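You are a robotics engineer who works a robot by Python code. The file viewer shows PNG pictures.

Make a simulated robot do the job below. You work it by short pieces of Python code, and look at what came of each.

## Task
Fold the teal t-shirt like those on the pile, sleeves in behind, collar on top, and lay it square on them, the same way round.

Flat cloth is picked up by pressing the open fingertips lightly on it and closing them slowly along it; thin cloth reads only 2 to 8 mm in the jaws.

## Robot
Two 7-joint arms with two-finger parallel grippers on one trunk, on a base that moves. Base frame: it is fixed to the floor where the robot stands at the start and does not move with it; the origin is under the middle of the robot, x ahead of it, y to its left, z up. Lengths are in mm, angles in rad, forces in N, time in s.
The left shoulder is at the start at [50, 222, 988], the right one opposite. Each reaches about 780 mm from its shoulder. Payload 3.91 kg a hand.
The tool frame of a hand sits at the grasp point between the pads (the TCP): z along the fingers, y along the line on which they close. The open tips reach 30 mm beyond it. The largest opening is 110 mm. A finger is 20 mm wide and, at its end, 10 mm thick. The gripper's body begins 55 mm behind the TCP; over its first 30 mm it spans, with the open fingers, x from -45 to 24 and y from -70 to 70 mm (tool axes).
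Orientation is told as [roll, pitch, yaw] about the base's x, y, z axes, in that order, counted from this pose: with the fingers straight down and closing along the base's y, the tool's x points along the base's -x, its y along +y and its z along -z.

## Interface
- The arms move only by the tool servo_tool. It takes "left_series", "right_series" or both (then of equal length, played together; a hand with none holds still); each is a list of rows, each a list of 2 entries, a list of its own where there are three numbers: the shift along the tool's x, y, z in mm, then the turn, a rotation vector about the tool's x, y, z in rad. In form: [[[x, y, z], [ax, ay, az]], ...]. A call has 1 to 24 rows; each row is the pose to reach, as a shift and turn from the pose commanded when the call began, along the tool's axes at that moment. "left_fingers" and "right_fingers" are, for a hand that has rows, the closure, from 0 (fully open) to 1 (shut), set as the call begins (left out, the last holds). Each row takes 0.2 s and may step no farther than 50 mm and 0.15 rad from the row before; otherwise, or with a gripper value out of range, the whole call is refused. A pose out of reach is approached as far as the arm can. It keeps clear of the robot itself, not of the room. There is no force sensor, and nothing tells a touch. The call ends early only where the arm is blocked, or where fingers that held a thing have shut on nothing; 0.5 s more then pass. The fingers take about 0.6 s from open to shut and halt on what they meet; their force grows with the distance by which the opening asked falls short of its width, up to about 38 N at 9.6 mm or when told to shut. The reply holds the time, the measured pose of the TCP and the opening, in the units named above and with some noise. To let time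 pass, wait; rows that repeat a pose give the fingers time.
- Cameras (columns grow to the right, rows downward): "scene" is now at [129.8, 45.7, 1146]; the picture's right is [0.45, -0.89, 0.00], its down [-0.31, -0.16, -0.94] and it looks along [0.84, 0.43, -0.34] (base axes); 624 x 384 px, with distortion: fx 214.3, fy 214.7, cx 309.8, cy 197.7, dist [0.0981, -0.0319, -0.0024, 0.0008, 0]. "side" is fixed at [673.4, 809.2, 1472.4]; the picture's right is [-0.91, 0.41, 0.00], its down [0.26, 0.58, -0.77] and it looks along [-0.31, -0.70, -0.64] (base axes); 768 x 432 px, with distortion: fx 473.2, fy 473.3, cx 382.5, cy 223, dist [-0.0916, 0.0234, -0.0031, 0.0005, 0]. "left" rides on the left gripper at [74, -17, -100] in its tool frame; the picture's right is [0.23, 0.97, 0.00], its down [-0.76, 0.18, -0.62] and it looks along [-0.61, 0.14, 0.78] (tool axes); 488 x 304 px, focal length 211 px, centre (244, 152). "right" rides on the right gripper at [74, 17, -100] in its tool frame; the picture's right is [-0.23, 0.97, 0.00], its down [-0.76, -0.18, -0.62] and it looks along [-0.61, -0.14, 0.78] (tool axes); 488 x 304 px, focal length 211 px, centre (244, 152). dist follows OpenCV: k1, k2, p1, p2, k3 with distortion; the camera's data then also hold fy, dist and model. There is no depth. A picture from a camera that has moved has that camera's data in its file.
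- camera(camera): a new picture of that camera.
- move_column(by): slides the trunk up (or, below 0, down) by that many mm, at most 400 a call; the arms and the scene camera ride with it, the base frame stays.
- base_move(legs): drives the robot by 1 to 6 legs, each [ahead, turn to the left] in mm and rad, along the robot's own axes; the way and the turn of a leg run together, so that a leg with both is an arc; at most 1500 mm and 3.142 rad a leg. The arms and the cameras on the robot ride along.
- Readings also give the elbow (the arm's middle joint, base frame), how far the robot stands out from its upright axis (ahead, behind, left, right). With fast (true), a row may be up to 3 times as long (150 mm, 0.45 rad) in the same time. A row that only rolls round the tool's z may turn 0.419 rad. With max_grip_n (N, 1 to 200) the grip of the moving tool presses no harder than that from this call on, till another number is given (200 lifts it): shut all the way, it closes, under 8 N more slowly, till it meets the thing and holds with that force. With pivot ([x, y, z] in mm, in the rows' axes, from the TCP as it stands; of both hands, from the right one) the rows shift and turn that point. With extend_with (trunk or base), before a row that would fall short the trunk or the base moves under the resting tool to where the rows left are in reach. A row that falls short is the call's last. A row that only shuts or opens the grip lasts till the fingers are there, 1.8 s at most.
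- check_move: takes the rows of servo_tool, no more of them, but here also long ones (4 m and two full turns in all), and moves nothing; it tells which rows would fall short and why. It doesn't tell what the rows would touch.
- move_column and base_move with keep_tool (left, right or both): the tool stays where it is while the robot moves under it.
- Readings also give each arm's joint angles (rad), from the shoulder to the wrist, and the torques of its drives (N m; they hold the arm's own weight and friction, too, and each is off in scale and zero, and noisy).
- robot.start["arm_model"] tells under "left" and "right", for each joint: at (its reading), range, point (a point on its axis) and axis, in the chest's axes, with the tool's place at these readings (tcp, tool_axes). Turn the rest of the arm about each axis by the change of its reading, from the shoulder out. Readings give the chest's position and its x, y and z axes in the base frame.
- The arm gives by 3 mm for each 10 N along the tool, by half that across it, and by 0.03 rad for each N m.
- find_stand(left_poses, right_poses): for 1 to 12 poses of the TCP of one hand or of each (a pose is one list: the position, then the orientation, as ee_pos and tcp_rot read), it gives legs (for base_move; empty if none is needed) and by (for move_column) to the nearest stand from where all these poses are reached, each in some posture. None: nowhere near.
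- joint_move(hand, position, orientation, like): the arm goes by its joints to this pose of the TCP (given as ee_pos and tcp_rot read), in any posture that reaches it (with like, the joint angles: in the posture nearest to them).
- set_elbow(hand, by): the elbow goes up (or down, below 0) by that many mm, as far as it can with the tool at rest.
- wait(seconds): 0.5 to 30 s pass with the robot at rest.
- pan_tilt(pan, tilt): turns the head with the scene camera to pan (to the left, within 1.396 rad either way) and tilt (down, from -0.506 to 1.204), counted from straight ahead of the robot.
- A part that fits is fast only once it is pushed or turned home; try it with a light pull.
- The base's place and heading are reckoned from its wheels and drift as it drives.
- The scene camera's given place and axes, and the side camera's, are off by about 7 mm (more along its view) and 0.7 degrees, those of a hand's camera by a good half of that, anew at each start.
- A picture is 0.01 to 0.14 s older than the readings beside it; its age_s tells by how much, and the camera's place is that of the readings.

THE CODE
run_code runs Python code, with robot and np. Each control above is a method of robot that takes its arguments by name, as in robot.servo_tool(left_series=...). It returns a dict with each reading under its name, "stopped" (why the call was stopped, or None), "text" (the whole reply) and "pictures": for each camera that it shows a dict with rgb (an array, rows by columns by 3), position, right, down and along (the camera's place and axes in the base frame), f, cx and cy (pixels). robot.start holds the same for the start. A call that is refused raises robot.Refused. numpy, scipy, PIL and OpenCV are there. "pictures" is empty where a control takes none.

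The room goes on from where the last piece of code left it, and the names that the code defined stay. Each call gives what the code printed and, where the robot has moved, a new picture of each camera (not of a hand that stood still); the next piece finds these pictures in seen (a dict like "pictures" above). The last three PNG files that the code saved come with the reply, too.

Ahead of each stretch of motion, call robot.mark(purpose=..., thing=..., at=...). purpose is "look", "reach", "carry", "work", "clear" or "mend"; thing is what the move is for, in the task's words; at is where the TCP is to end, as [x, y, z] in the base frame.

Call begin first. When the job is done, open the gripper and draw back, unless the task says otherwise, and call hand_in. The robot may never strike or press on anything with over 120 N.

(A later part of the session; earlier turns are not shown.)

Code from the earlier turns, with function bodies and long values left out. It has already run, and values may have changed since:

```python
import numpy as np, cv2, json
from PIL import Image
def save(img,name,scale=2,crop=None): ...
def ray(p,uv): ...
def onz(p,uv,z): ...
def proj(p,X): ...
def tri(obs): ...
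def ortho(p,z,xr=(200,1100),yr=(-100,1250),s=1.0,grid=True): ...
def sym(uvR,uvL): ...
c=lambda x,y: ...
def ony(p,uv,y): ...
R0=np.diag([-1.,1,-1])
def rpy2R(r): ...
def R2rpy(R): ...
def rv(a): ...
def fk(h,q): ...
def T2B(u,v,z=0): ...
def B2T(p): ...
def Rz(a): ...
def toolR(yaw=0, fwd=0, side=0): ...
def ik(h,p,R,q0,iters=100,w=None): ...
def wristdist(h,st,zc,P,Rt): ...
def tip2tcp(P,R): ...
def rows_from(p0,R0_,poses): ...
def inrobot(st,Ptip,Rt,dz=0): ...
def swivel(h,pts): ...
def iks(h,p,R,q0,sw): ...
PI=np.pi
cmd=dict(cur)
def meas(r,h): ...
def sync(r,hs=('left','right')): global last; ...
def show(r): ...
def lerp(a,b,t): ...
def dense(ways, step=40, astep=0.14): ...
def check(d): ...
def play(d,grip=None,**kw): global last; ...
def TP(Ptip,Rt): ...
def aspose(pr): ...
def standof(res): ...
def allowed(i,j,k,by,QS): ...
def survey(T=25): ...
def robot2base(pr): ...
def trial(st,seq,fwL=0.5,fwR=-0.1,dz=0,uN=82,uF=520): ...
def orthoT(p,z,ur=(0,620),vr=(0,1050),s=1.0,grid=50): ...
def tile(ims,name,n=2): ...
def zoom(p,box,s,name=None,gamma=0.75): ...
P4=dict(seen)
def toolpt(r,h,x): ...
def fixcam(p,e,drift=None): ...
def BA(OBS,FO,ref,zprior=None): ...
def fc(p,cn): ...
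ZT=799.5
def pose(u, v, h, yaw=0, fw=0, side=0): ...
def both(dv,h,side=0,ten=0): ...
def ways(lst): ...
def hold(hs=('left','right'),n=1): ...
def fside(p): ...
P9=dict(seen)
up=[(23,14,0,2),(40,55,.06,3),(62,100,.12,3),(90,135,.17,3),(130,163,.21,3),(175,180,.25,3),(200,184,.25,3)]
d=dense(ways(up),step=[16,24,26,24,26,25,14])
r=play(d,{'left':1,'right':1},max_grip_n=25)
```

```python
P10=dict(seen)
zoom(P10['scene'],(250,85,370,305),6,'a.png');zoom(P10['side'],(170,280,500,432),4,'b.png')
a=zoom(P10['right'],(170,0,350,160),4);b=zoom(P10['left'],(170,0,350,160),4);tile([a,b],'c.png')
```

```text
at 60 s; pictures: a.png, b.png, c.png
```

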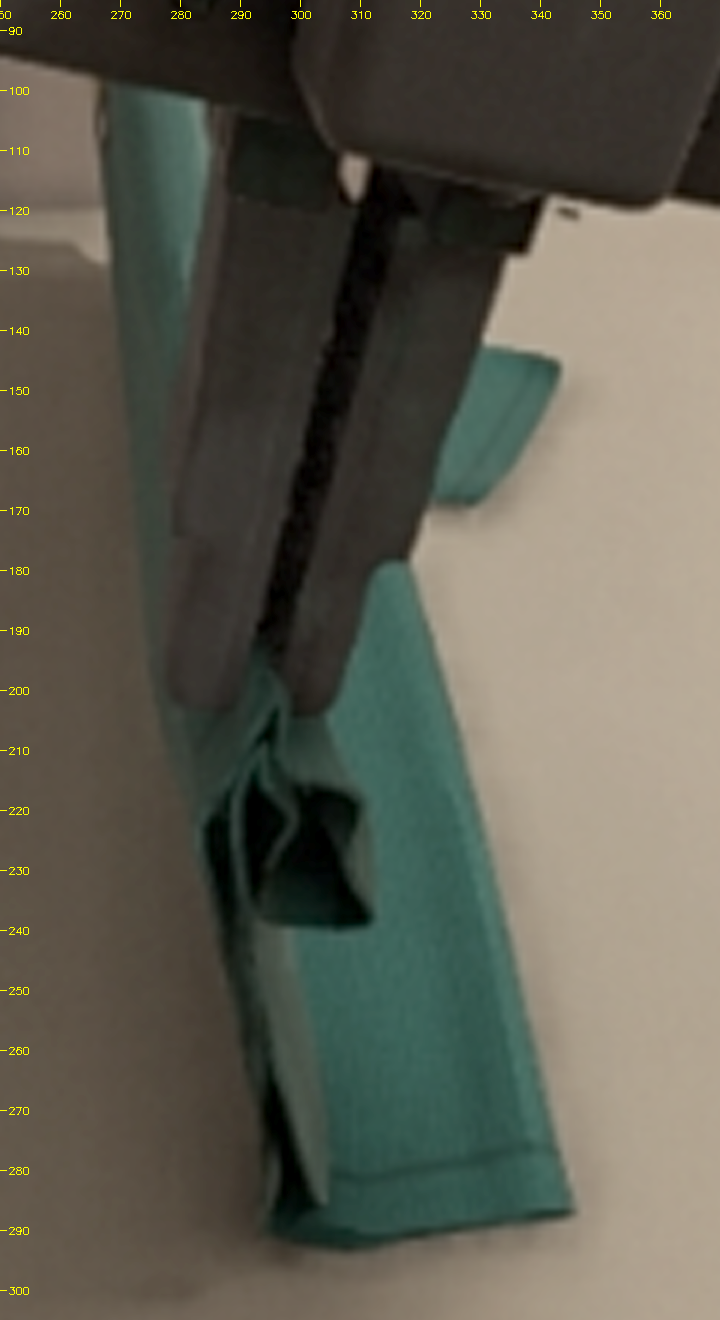

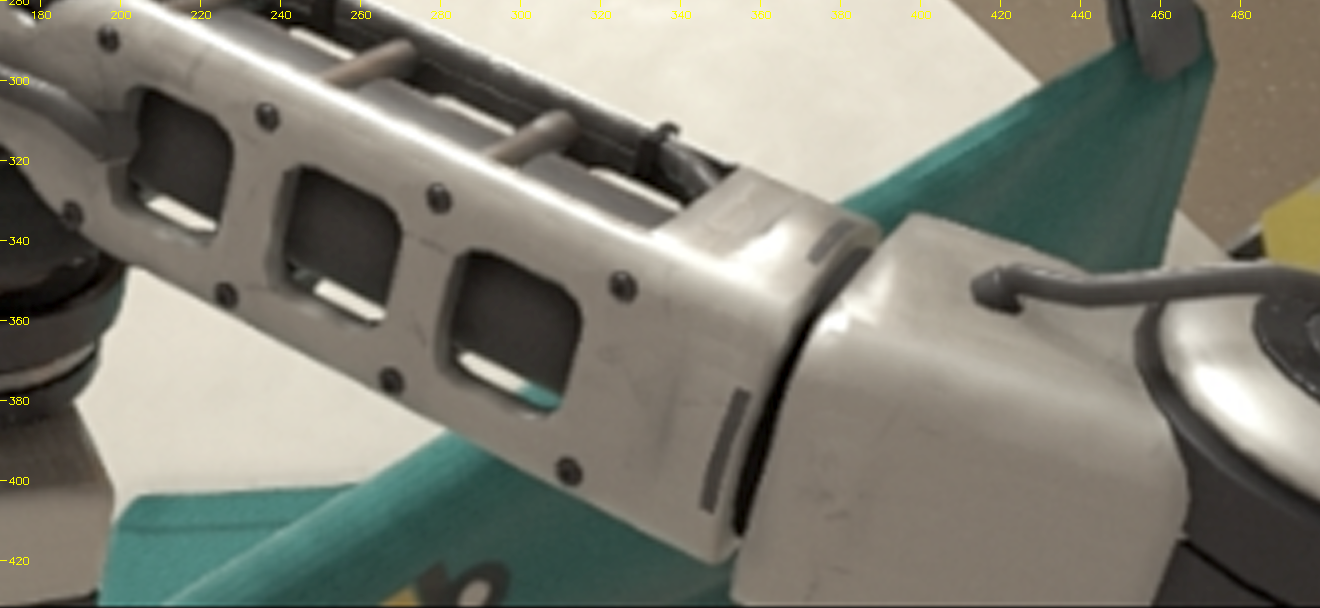

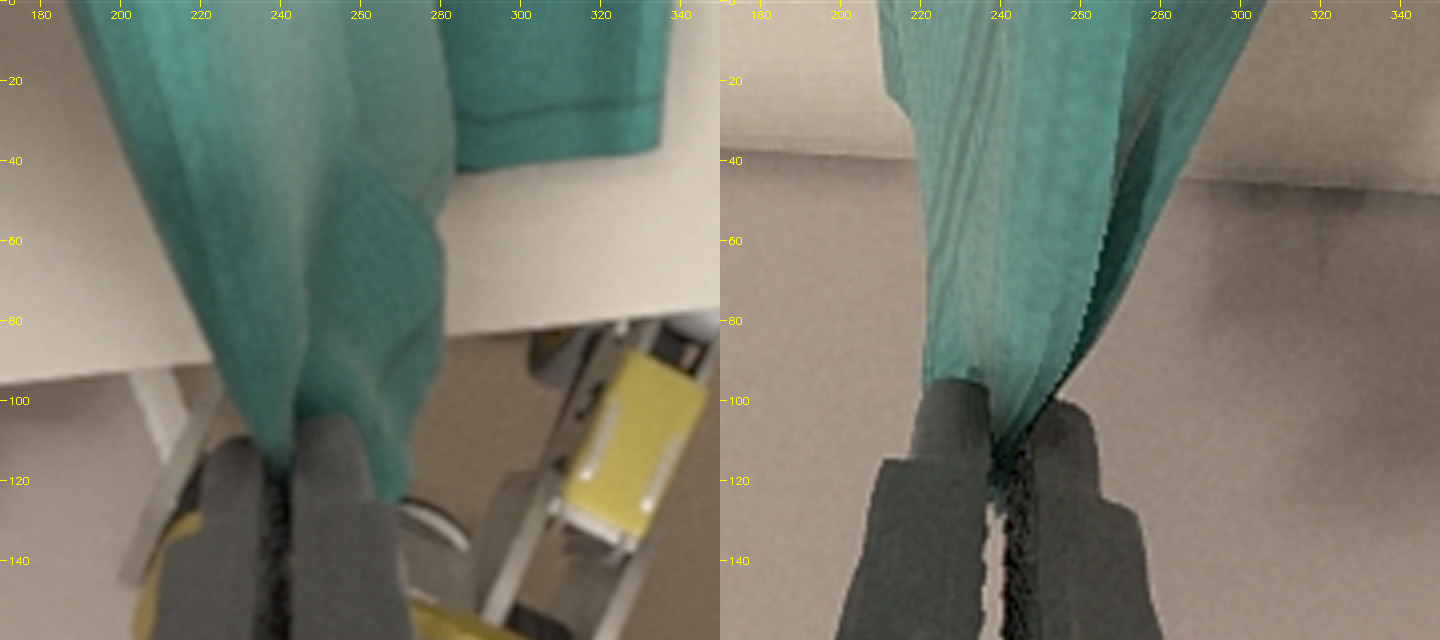

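```python
dn=[(199,168,.25,3),(150,146,.25,3),(84,78,.25,3),(30,21,.25,3),(20,11,.25,2)]
d=dense(ways(dn),step=[16,15,18,18,8]);print(len(d['left']),check(d))
robot.mark(purpose='work',thing='teal t-shirt, fold right side and sleeve in behind',at=d['left'][-1][0].tolist())
r=play(d);show(r)
P11={k:robot.camera(camera=k)['pictures'][k] for k in ['left','right','scene','side']}
tile([orthoT(p,ZT+14,(0,600),(150,550),1.6) for p in [fc(P11['scene'],'scene'),fside(P11['side'])]],'a.png',2)
zoom(P11['scene'],(270,110,470,305),5,'b.png')
```

```text
19 every row is in reach
t 65.7 stopped None base [122.9, 434.9, -0.403] chest [124.9, 436.1, 1012.5] out [710.0, 290.0, 290.0, 390.0]
left tcp [834.4 375.5 841.3] tipT [504.  295.8 815.8] err [-0.2  0.4  0.5] [-0. -0. -0.] w 4.9 
    q [1.642, 0.012, -2.07, 0.374, 1.51, -1.368, 0.965] elbT [ 214.  470. 1024.] tq [15.25, -0.16, 1.19, -3.24, -0.56, 0.12, -0.03]
right tcp [432.2 275.6 840.3] tipT [ 72.2 288.3 811.4] err [ 0.2 -0.1 -0.1] [ 0. -0.  0.] w 3.5 
    q [1.763, 0.445, -1.751, 1.88, -1.178, 1.328, 0.719] elbT [-123.   46. 1062.] tq [12.43, 0.6, 5.45, -0.38, 0.17, 0.02, -0.03]
at 66 s; pictures: scene, right, left, side, a.png, b.png
```

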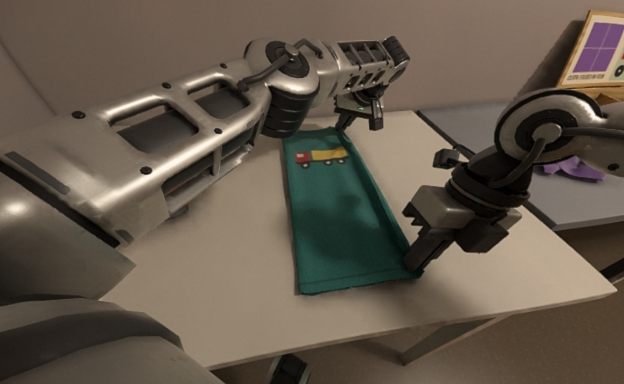

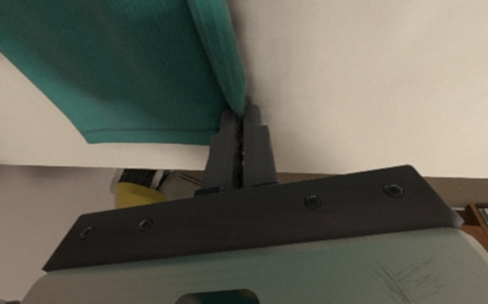

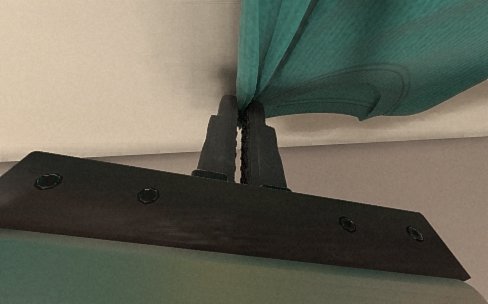

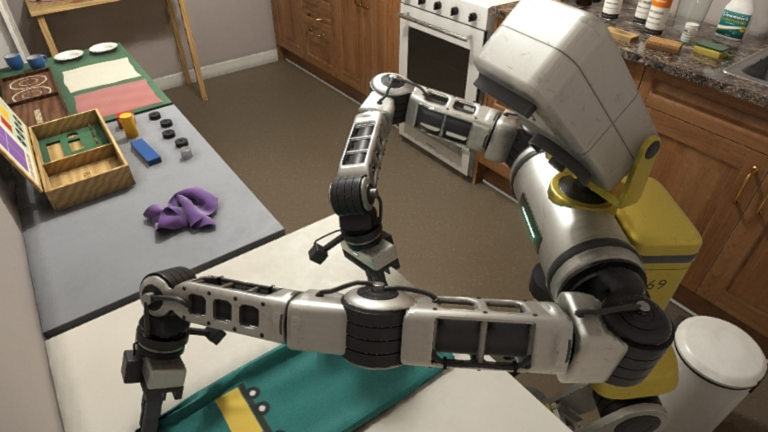

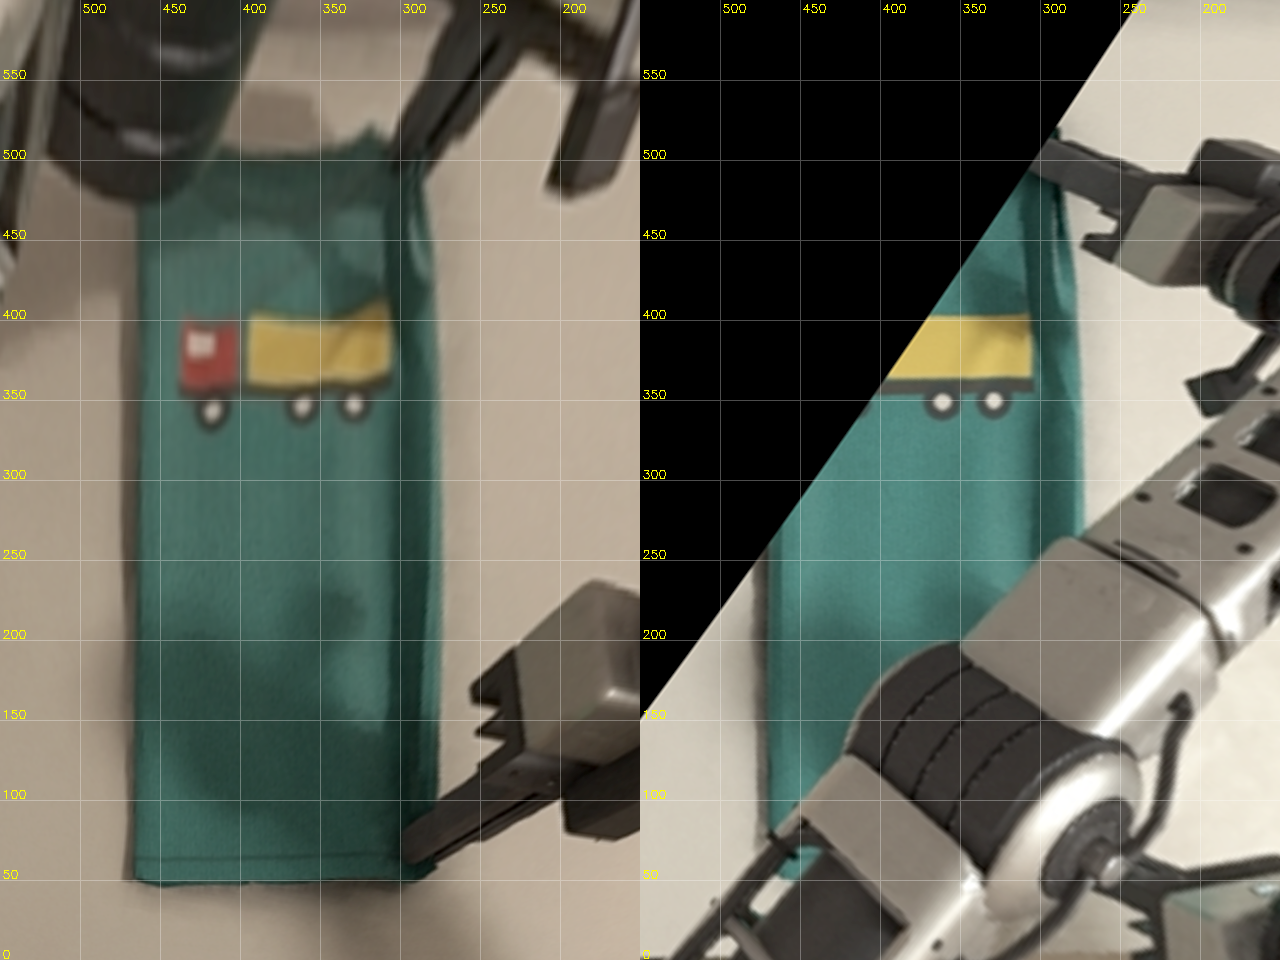

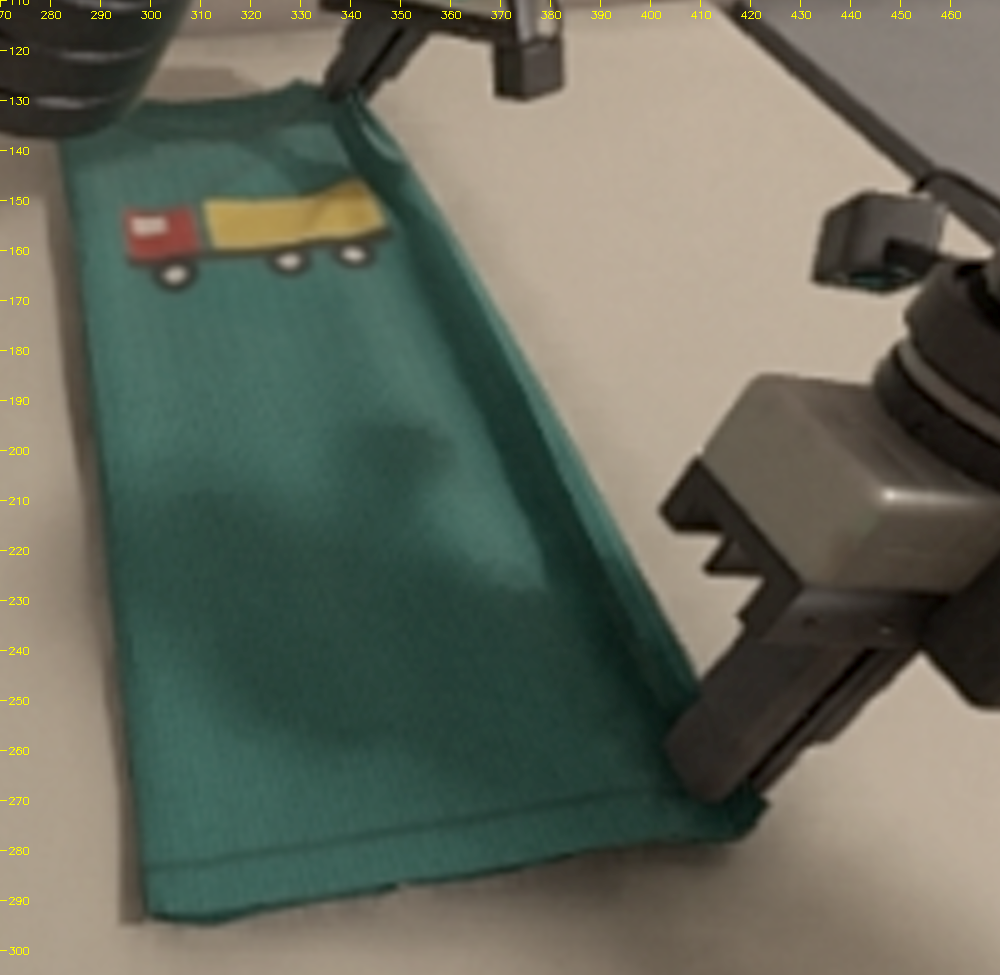

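```python
PA=0.288; PN=np.array([204.,735.]); PZ=33
def duo(c,h,ang=0,fw=0,half=81,lean=0.0):
    # c: midpoint of the two fingertip centres (u,v); ang: heading of the shirt's axis in table axes
    n=np.array([-np.sin(ang),np.cos(ang)]);out=[]
    for sgn,yaw in [(1,-PI/2),(-1,PI/2)]:
        R=Rz(ang)@rv([0,-fw,0])@rv([-sgn*lean,0,0])@Rz(yaw)@R0
        out.append((np.r_[np.array(c)+sgn*half*n,ZT+h+10*np.sin(lean)],R))
    return out
def onpile(dist): return PN+dist*np.array([np.cos(PA),np.sin(PA)])
seq3=[((288,371),110,0,0),((288,371),0,0,0),((320,371),130,0,.15),((360,375),255,0,.4),((410,560),275,.15,.6),(onpile(235),255,PA,.7),(onpile(225),PZ+200,PA,.7),(onpile(130),PZ+105,PA,.6),(onpile(20),PZ+14,PA,.45),(onpile(0),PZ+50,PA,.45),(onpile(-10),PZ+120,PA,.3)]
def trial3(st,dz,lean=0.0,seq=seq3):
    L=[];Rr=[]
    for x in seq:
        a,b=duo(*x,lean=lean)
        L.append(robot2base(inrobot(st,a[0],a[1],dz)));Rr.append(robot2base(inrobot(st,b[0],b[1],dz)))
    L=[lerp(cmd['left'],L[0],.5)]+L;Rr=[lerp(cmd['right'],Rr[0],.5)]+Rr
    L[0]=(L[0][0]+[0,0,60],L[0][1]);Rr[0]=(Rr[0][0]+[0,0,60],Rr[0][1])
    return robot.check_move(left_series=rows_from(*cmd['left'],L),right_series=rows_from(*cmd['right'],Rr))['text'].replace('with extend_with the robot looks for a place from which the rows are in reach','')[:400]
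for st3 in [(-154,510,0.27),(-150,510,0.2),(-160,510,0.35)]:
    for dz in [0,70]:
        for lean in [0,0.12]: print(st3,dz,lean,trial3(st3,dz,lean))
```

```text
(-154, 510, 0.27) 0 0 left hand would fall short: row 5 (row 5: the arm would meet the robot's body; short by 85.0 mm and 0.192 rad; another posture of the arm reaches the last pose; )
(-154, 510, 0.27) 0 0.12 every row is in reach
(-154, 510, 0.27) 70 0 right hand would fall short: row 12 (row 12: joint 6, 7 at its end (1 is at the shoulder); short by 73.0 mm and 0.157 rad; another posture of the arm reaches the last pose; )
(-154, 510, 0.27) 70 0.12 right hand would fall short: row 12 (row 12: joint 6, 7 at its end (1 is at the shoulder); short by 20.0 mm and 0.035 rad; another posture of the arm reaches the last pose; )
(-150, 510, 0.2) 0 0 every row is in reach
(-150, 510, 0.2) 0 0.12 every row is in reach
(-150, 510, 0.2) 70 0 right hand would fall short: row 12 (row 12: joint 6, 7 at its end (1 is at the shoulder); short by 45.0 mm and 0.105 rad; another posture of the arm reaches the last pose; )
(-150, 510, 0.2) 70 0.12 every row is in reach
(-160, 510, 0.35) 0 0 left hand would fall short: row 2, 3, 4, 5, 6 (row 2: joint 2 at its end (1 is at the shoulder); short by 32.0 mm and 0.157 rad; another posture of the arm reaches the last pose; )
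(-160, 510, 0.35) 0 0.12 left hand would fall short: row 2, 4, 5 (row 2: joint 2 at its end (1 is at the shoulder); short by 4.0 mm and 0.017 rad; another posture of the arm reaches the last pose; )
(-160, 510, 0.35) 70 0 left hand would fall short: row 2, 3, 4, 5 (row 2: joint 2 at its end (1 is at the shoulder); short by 24.0 mm and 0.122 rad; another posture of the arm reaches the last pose; )
right hand would fall short: row 11, 12 (row 11: joint 6, 7 at its end (1 is at the shoulder); short by 15.0 mm and 0.0 rad; another posture of the arm reaches the last pose; )
(-160, 510, 0.35) 70 0.12 left hand would fall short: row 5 (row 5: the arm would meet the robot's body; short by 8.0 mm and 0.017 rad; another posture of the arm reaches the last pose; )
right hand would fall short: row 12 (row 12: joint 6, 7 at its end (1 is at the shoulder); short by 44.0 mm and 0.105 rad; another posture of the arm reaches the last pose; )
at 66 s; pictures: scene, side
```

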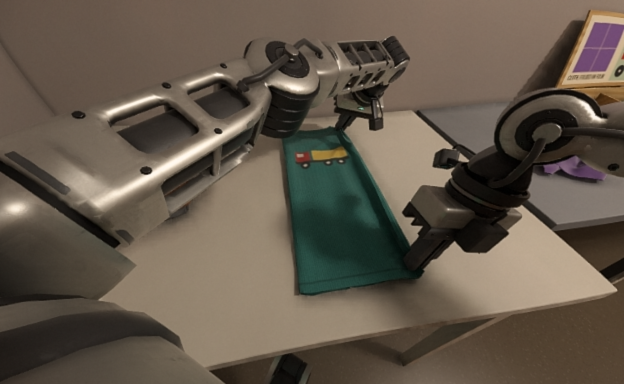

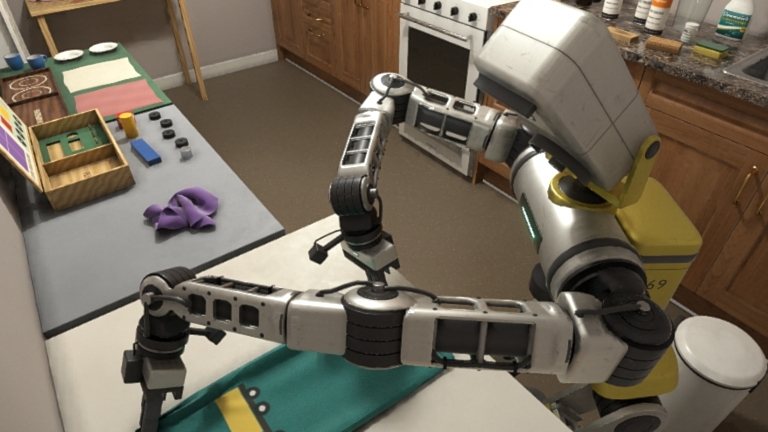

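```python
st3=(-150,510,0.2);LEAN=0.08
a,b=duo((288,371),100,0,0,lean=LEAN)
preL,preR=robot2base(inrobot(st3,*a)),robot2base(inrobot(st3,*b))
w=ways([(20,11,.25,2),(20,11,.25,2),(14,24,.2,2),(9,44,.13,2),(9,75,.05,0)])
w['left'].append(preL);w['right'].append(preR)
d=dense(w,step=[20,20,16,22,33,42]);print(len(d['left']),check(d));print(B2T(preL[0]),B2T(preR[0]))
robot.mark(purpose='clear',thing='teal t-shirt',at=w['left'][4][0].tolist())
r=play({h:d[h][:6] for h in d},{'left':1-26/110,'right':1-26/110})
robot.mark(purpose='reach',thing='teal t-shirt, middle of the strip',at=preL[0].tolist())
r=play({h:d[h][6:] for h in d},{'left':1-60/110,'right':1-60/110});show(r)
```

```text
23 every row is in reach
[ 67.01 145.69 930.2 ] [-55.63  32.64 930.2 ]
t 71.7 stopped None base [122.9, 434.9, -0.403] chest [124.9, 436.0, 1012.0] out [480.0, 290.0, 290.0, 560.0]
left tcp [453.6 142.  930. ] tipT [ 64.9 144.3 900.1] err [-0.5  0.1 -0.2] [ 0. -0.  0.] w 60.0 
    q [1.881, -0.197, -1.611, 1.098, 1.922, -1.552, -0.469] elbT [ 159.  433. 1099.] tq [11.28, 2.73, 4.34, -1.71, 0.06, 0.1, 0.09]
right tcp [359.6   4.6 930.7] tipT [-53.8  34.4 900.8] err [0.1 0.1 0.5] [ 0.  0. -0.] w 59.4 
    q [2.279, 1.19, -2.042, 1.946, -1.218, 1.599, 2.484] elbT [-354.   18. 1088.] tq [9.15, -4.14, 5.5, -1.23, -0.12, 0.05, -0.08]
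at 72 s; pictures: scene, right, left, side
```

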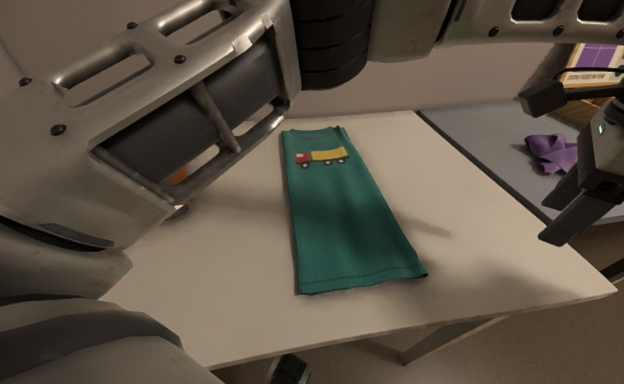

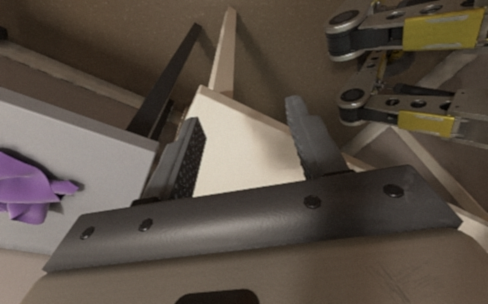

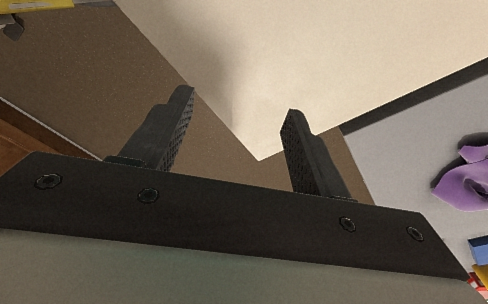

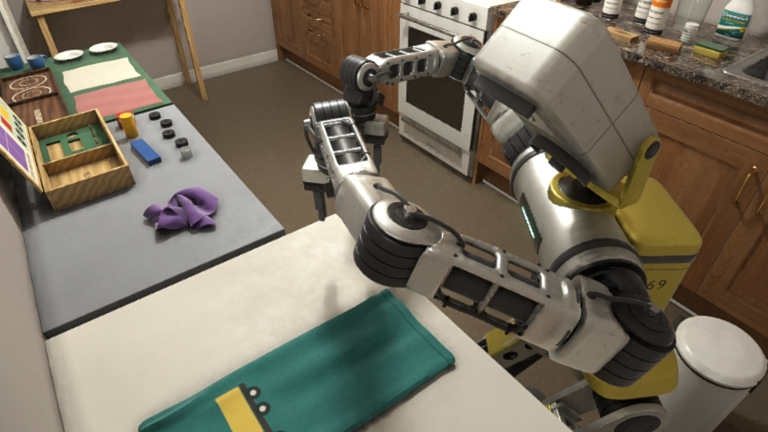

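```python
P12=dict(seen)
tile([orthoT(p,ZT+12,(0,600),(200,550),1.7) for p in [fc(P12['scene'],'scene'),fside(P12['side'])]],'a.png',2)
zoom(P12['scene'],(265,110,445,305),5,'b.png')
legs=[[0,0.55],[41,0.276]];print(standof({'legs':legs}))
robot.mark(purpose='reach',thing='teal t-shirt, middle of the strip',at=TP(*a)[0].tolist())
r=robot.base_move(legs=legs);sync(r);show(r);print(standof({'legs':[]}))
robot.mark(purpose='look',thing='teal t-shirt and pile',at=cmd['left'][0].tolist())
r=robot.pan_tilt(pan=0.0,tilt=0.7);sync(r)
```

```text
(array([-150.,  507.]), np.float64(0.2))
t 74.7 stopped None base [163.4, 448.3, 0.427] chest [163.1, 447.9, 1012.0] out [480.0, 290.0, 290.0, 560.0]
left tcp [602.  493.8 929.7] tipT [289.1 453.8 899.8] err [0. 0. 0.] [0. 0. 0.] w 60.0 
    q [1.878, -0.197, -1.607, 1.098, 1.92, -1.552, -0.478] elbT [ 139.  717. 1098.] tq [11.42, 2.33, 4.23, -1.94, 0.02, -0.09, 0.07]
right tcp [639.8 331.6 930.2] tipT [290.  292.1 900.3] err [0. 0. 0.] [0. 0. 0.] w 59.4 
    q [2.276, 1.192, -2.039, 1.948, -1.218, 1.6, 2.484] elbT [ 102.   59. 1087.] tq [9.55, -4.26, 5.58, -1.01, -0.02, -0.1, -0.04]
(array([-149.,  509.]), np.float64(0.204))
at 76 s; pictures: scene, right, left, side, a.png, b.png
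```

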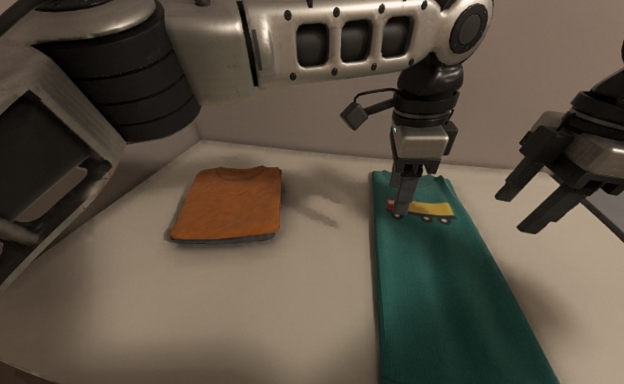

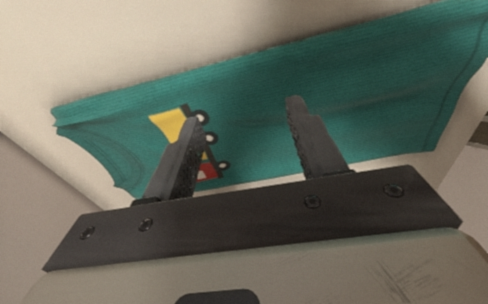

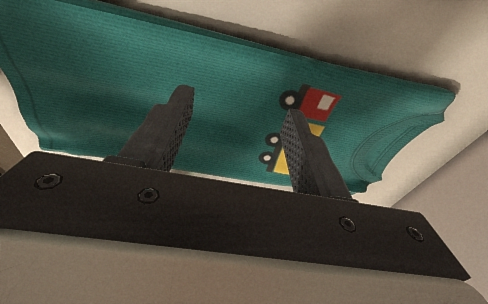

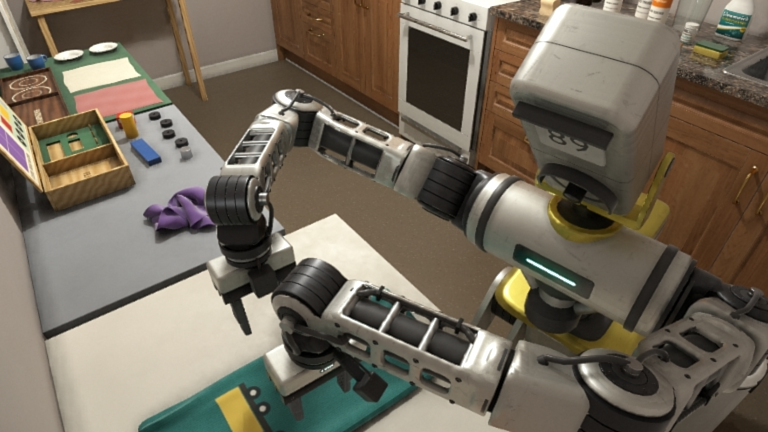

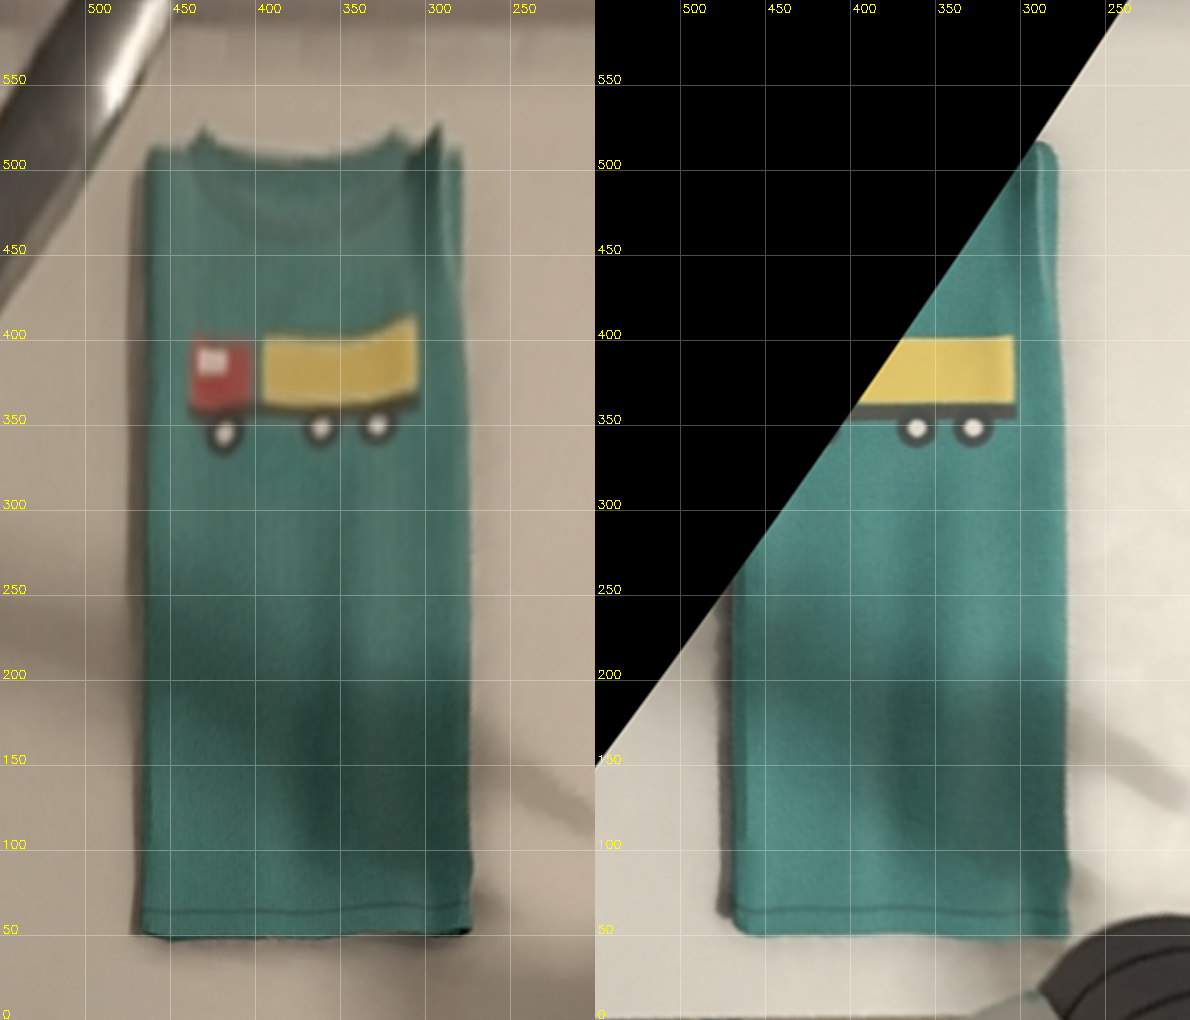

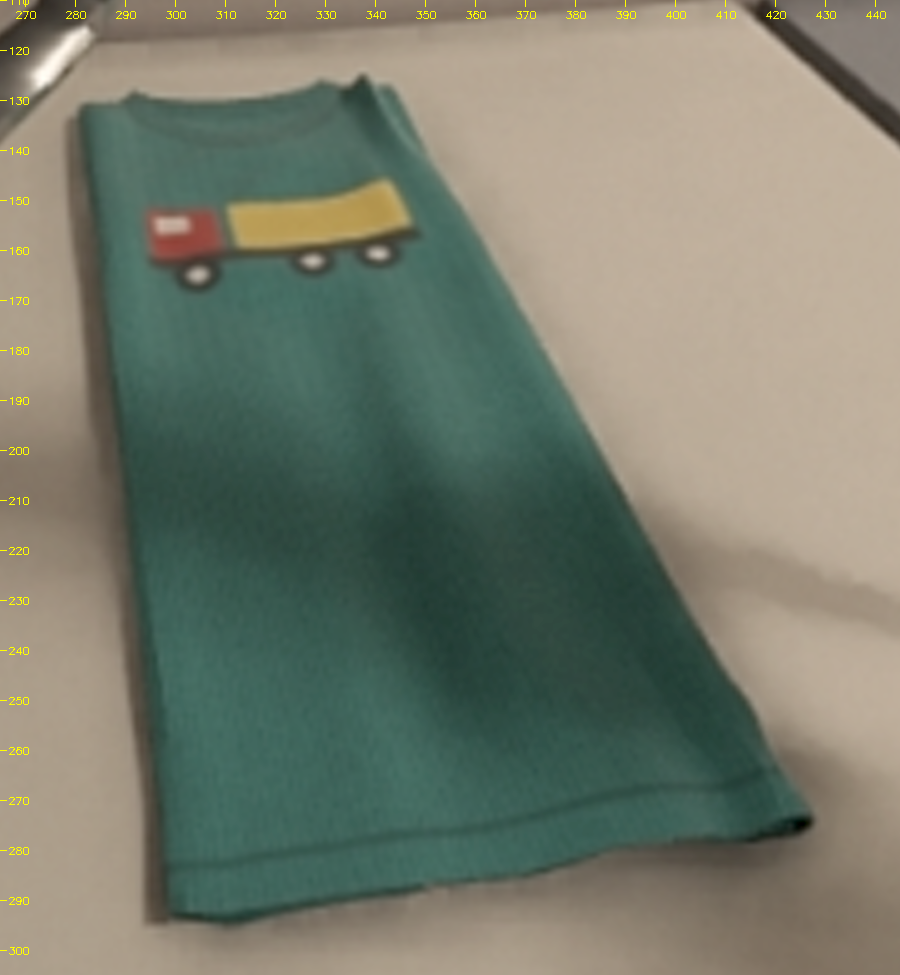

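```python
P13=dict(seen)
tile([orthoT(p,ZT+10,(0,600),(220,530),1.7) for p in [fc(P13['scene'],'scene'),fc(P13['left'],'left'),fc(P13['right'],'right')]],'a.png',3)
tile([orthoT(p,ZT+32,(130,480),(590,930),2.2) for p in [fc(P13['scene'],'scene'),fc(P4['scene'],'scene')]],'b.png',2)
a_=zoom(P13['scene'],(155,130,295,250),6);b_=zoom(P13['scene'],(360,150,560,270),6)
Image.fromarray(np.hstack([a_,b_])).save('c.png')
```

```text
at 76 s; pictures: a.png, b.png
```

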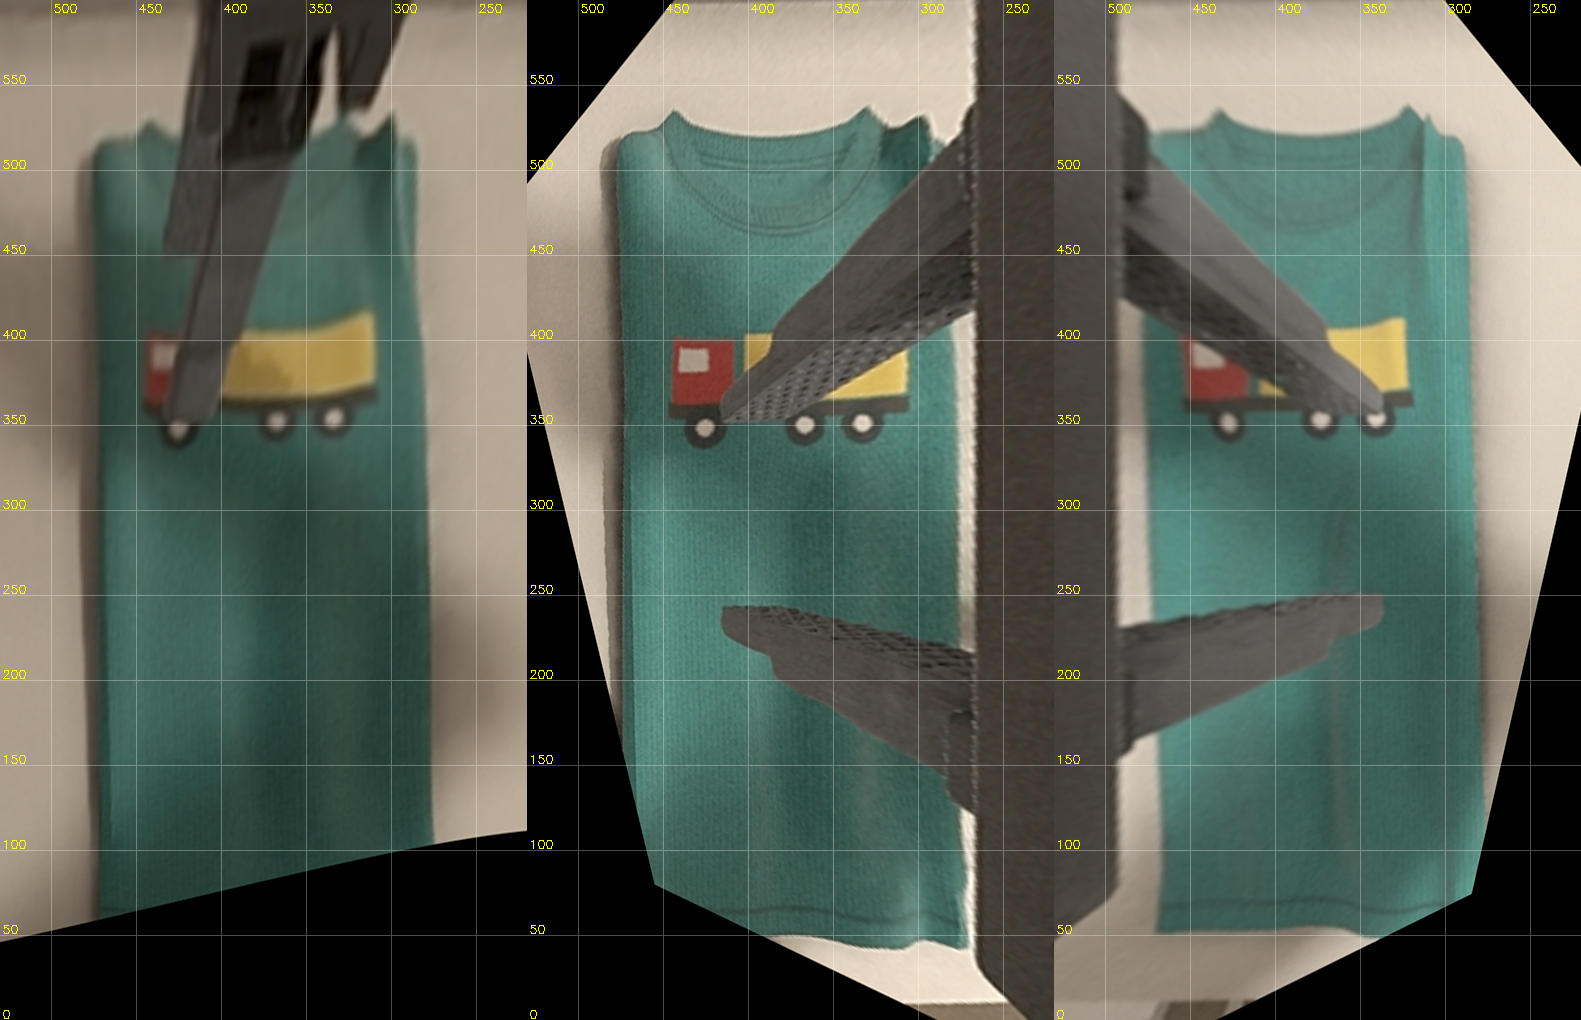

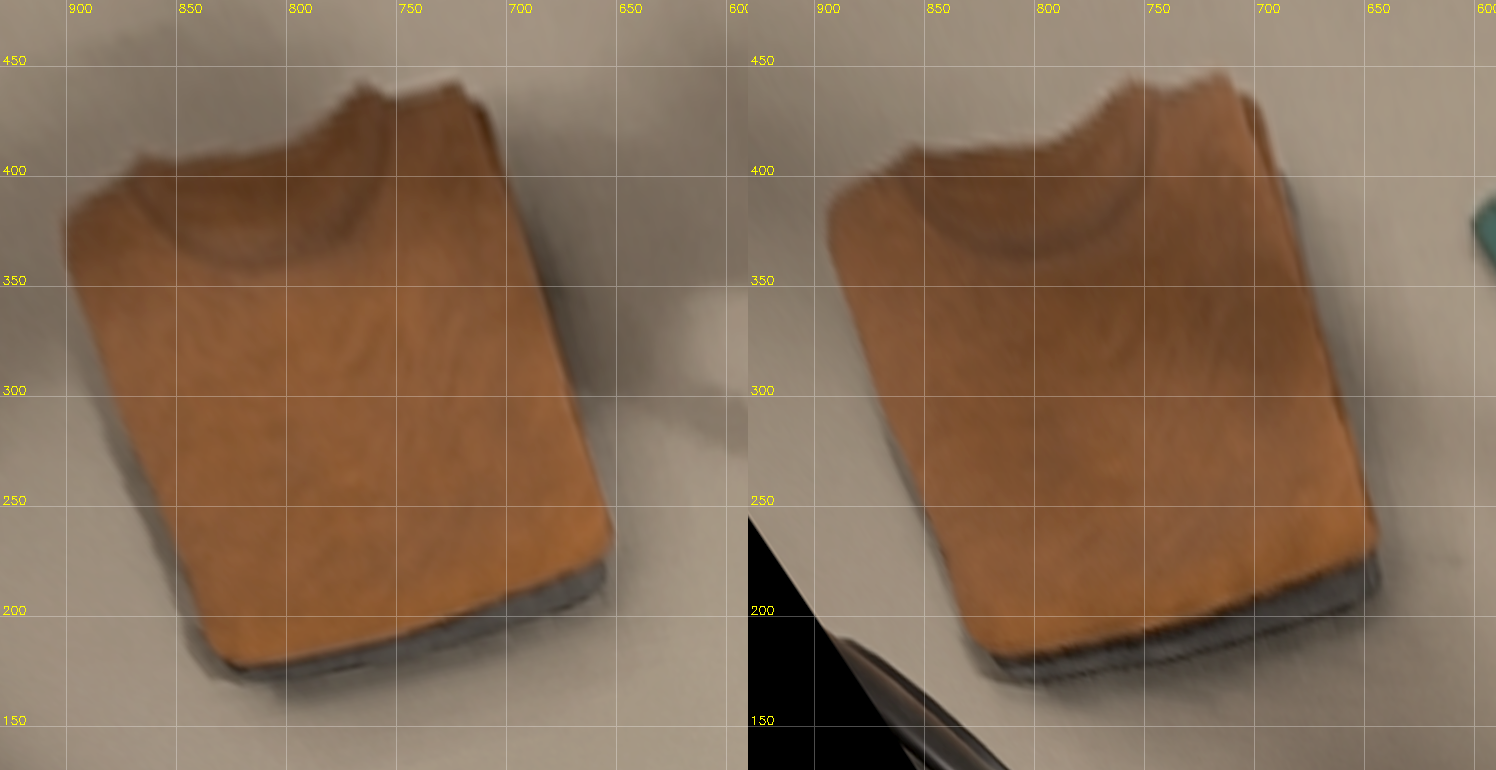

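```python
PA=0.31;PN=np.array([198.,743.]);HALF=81;C0=np.array([289.,377.5]);A0=0.025
def ways3(lst):
    b=[[TP(*y) for y in duo(x[0],x[1],x[2],x[3],half=(x[4] if len(x)>4 else HALF),lean=LEAN)] for x in lst]
    return {'left':[x[0] for x in b],'right':[x[1] for x in b]}
full3=[(C0,30,A0,0),(C0,2,A0,0),((315,378),120,A0,.15),((350,380),250,A0,.4),((410,560),275,.15,.6),(onpile(225),265,PA,.7),(onpile(225),PZ+195,PA,.7),(onpile(130),PZ+105,PA,.6),(onpile(20),PZ+14,PA,.45),(onpile(0),PZ+50,PA,.45),(onpile(-10),PZ+120,PA,.3)]
print(check(dense(ways3(full3),step=150,astep=.5)))
d=dense(ways3([(C0,30,A0,0),(C0,10,A0,0),(C0,3,A0,0)]),step=[36,20,10])
robot.mark(purpose='reach',thing='teal t-shirt, middle of the strip',at=d['left'][-1][0].tolist())
r=play(d);show(r)
```

```text
every row is in reach
t 77.3 stopped None base [163.5, 448.3, 0.427] chest [162.9, 448.0, 1011.9] out [480.0, 290.0, 290.0, 560.0]
left tcp [598.5 497.1 834.8] tipT [286.5 457.8 804.9] err [-0.4 -0.8  1.6] [ 0.   -0.   -0.01] w 60.0 
    q [1.726, -0.169, -1.731, 1.206, 1.813, -1.379, -0.412] elbT [ 149.  728. 1054.] tq [9.77, 0.44, 3.47, -1.55, 0.14, -0.12, 0.03]
right tcp [639.8 336.3 834.7] tipT [291.  296.6 804.8] err [-0.   0.1  1.5] [-0.  0. -0.] w 59.4 
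    q [2.072, 1.215, -2.115, 2.014, -1.398, 1.372, 2.492] elbT [ 110.   57. 1060.] tq [8.49, -2.84, 4.48, 0.07, 0.02, -0.06, 0.0]
at 77 s; pictures: scene, right, left, side
```

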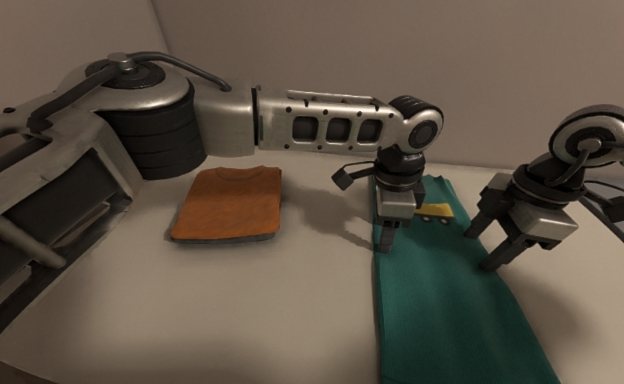

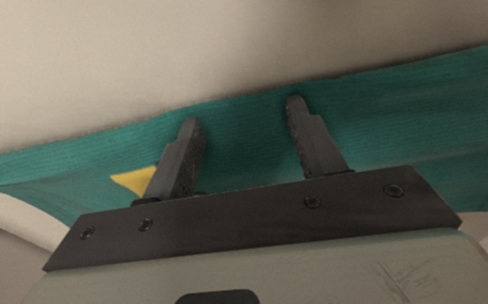

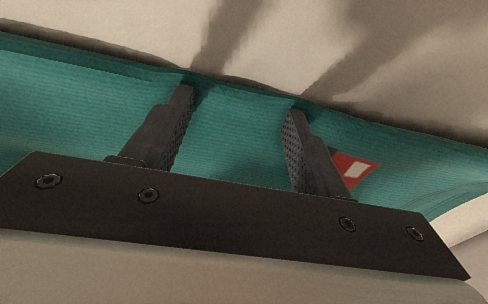

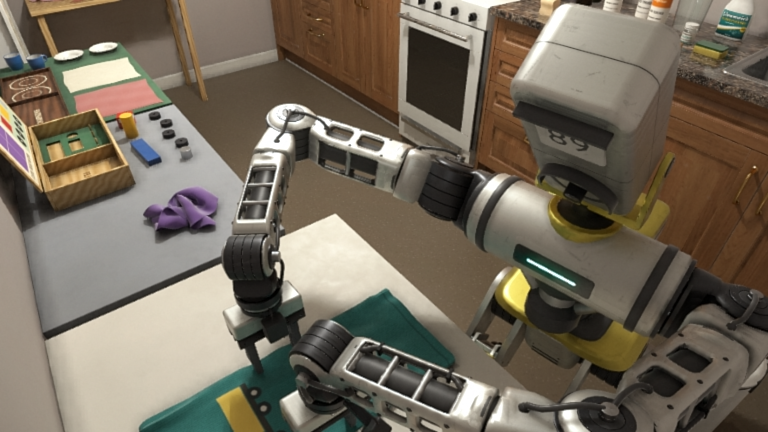

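```python
robot.mark(purpose='work',thing='teal t-shirt, pinch across the middle',at=ways3([(C0,1,A0,0)])['left'][0][0].tolist())
r=play(dense(ways3([(C0,1,A0,0)])))
r=play(hold(),{'left':1,'right':1},max_grip_n=7.5);show(r)
```

```text
t 81.9 stopped None base [163.5, 448.4, 0.427] chest [162.2, 448.0, 1011.8] out [480.0, 290.0, 290.0, 560.0]
left tcp [598.5 496.9 834.7] tipT [286.4 457.6 804.8] err [-0.4 -1.   3.5] [-0. -0.  0.] w 10.4 
    q [1.721, -0.171, -1.726, 1.203, 1.808, -1.384, -0.407] elbT [ 150.  727. 1052.] tq [8.92, 0.64, 2.16, -0.99, -0.14, -0.1, 0.06]
right tcp [639.6 336.2 834.5] tipT [291.  296.6 804.6] err [-0.2 -0.   3.3] [ 0. -0.  0.] w 8.7 
    q [2.1, 1.211, -2.15, 2.018, -1.396, 1.354, 2.487] elbT [ 109.   57. 1063.] tq [7.2, -2.84, 3.48, -0.17, -0.33, -0.01, -0.05]
at 82 s; pictures: scene, right, left, side
```

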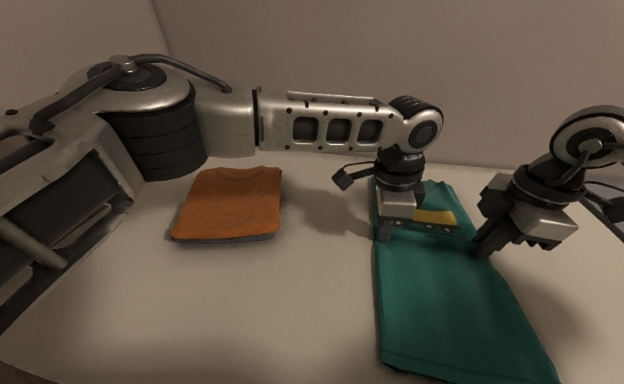

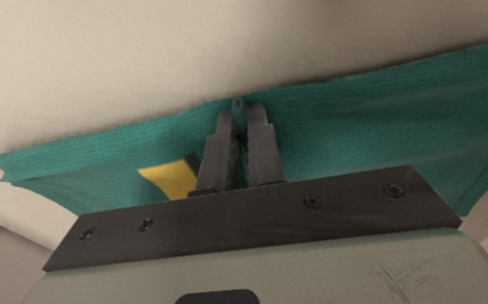

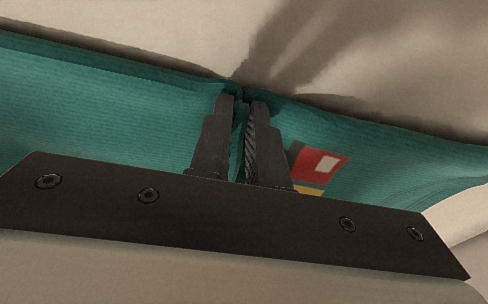

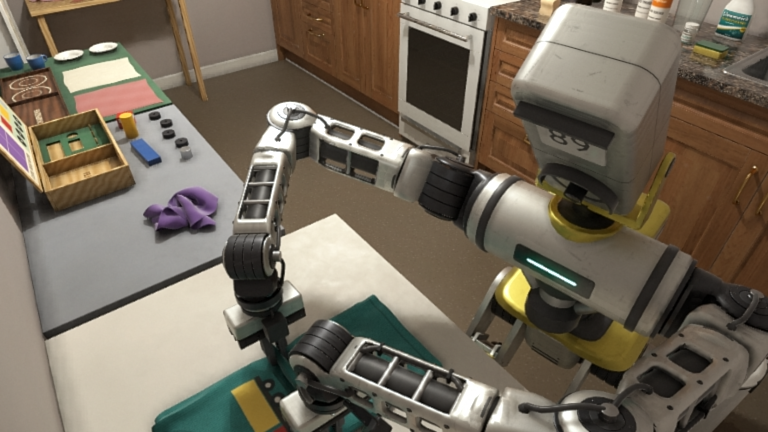

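```python
HALF=82
d=dense(ways3([((290,377.5),15,A0,0),((318,378.3),125,A0,.13),((350,379),255,A0,.3)]),step=[14,24,27]);print(len(d['left']),check(d))
robot.mark(purpose='work',thing='teal t-shirt, fold in half',at=d['left'][-1][0].tolist())
r=play(d,{'left':1,'right':1},max_grip_n=25);show(r)
```

```text
12 every row is in reach
t 87.8 stopped None base [163.5, 448.4, 0.427] chest [163.3, 448.0, 1011.6] out [510.0, 290.0, 290.0, 530.0]
left tcp [ 649.   511.2 1083.9] tipT [ 347.5  460.5 1055.3] err [-0.2 -0.5  0. ] [-0.  0. -0.] w 6.7 
    q [2.15, -0.3, -1.511, 0.724, 1.855, -1.648, -0.686] elbT [ 103.  680. 1165.] tq [10.5, 5.69, 2.54, -2.32, -0.29, 0.28, 0.08]
right tcp [ 690.2  348.2 1083.9] tipT [ 351.7  297.2 1055.3] err [-0.4  0.2  0. ] [-0. -0.  0.] w 7.0 
    q [2.447, 1.016, -1.869, 1.656, -1.244, 1.721, 2.368] elbT [ 109.   88. 1141.] tq [9.42, -4.57, 5.0, -1.6, -0.34, -0.31, -0.01]
at 88 s; pictures: scene, right, left, side
```

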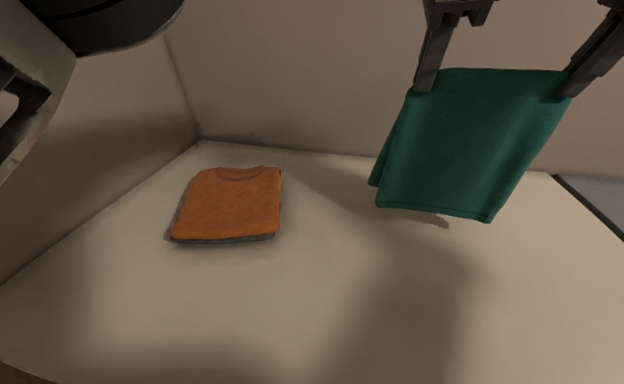

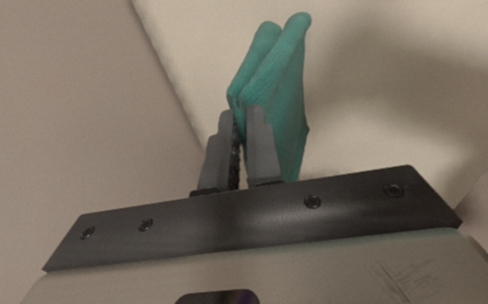

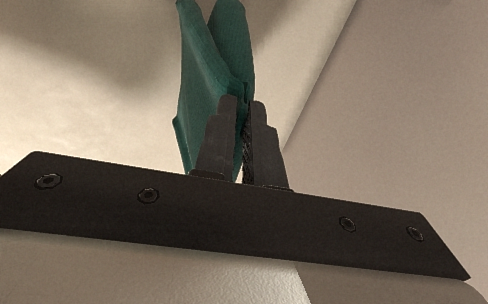

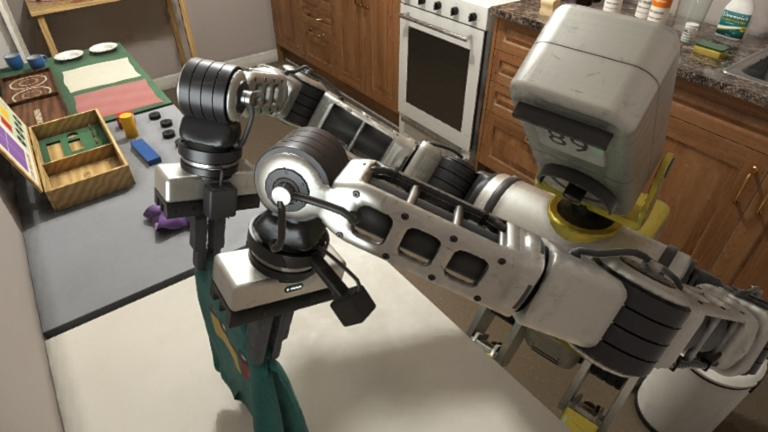

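```python
P14=dict(seen)
zoom(P14['scene'],(355,50,590,240),5,'a.png');zoom(P14['side'],(170,240,330,432),5,'b.png')
a_=zoom(P14['right'],(190,0,340,190),4);b_=zoom(P14['left'],(150,0,300,190),4);tile([a_,b_],'c.png')
s_,l_,r_=fc(P14['scene'],'scene'),fc(P14['left'],'left'),fc(P14['right'],'right')
for n,o in dict(hemR=[(s_,(488,222)),(r_,(302,15))],hemL=[(s_,(377,206)),(l_,(183,0))],shL=[(s_,(371,185)),(l_,(230,0))]).items():
    Xp,e=tri(o);print(n,(B2T(Xp)-[0,0,ZT]).round(),e)
```

```text
hemR [328. 286.  46.] [3.9, 3.9]
hemL [325. 475.  46.] [1.6, 1.6]
shL [380. 488.  56.] [1.8, 1.8]
at 88 s; pictures: a.png, b.png, c.png
```

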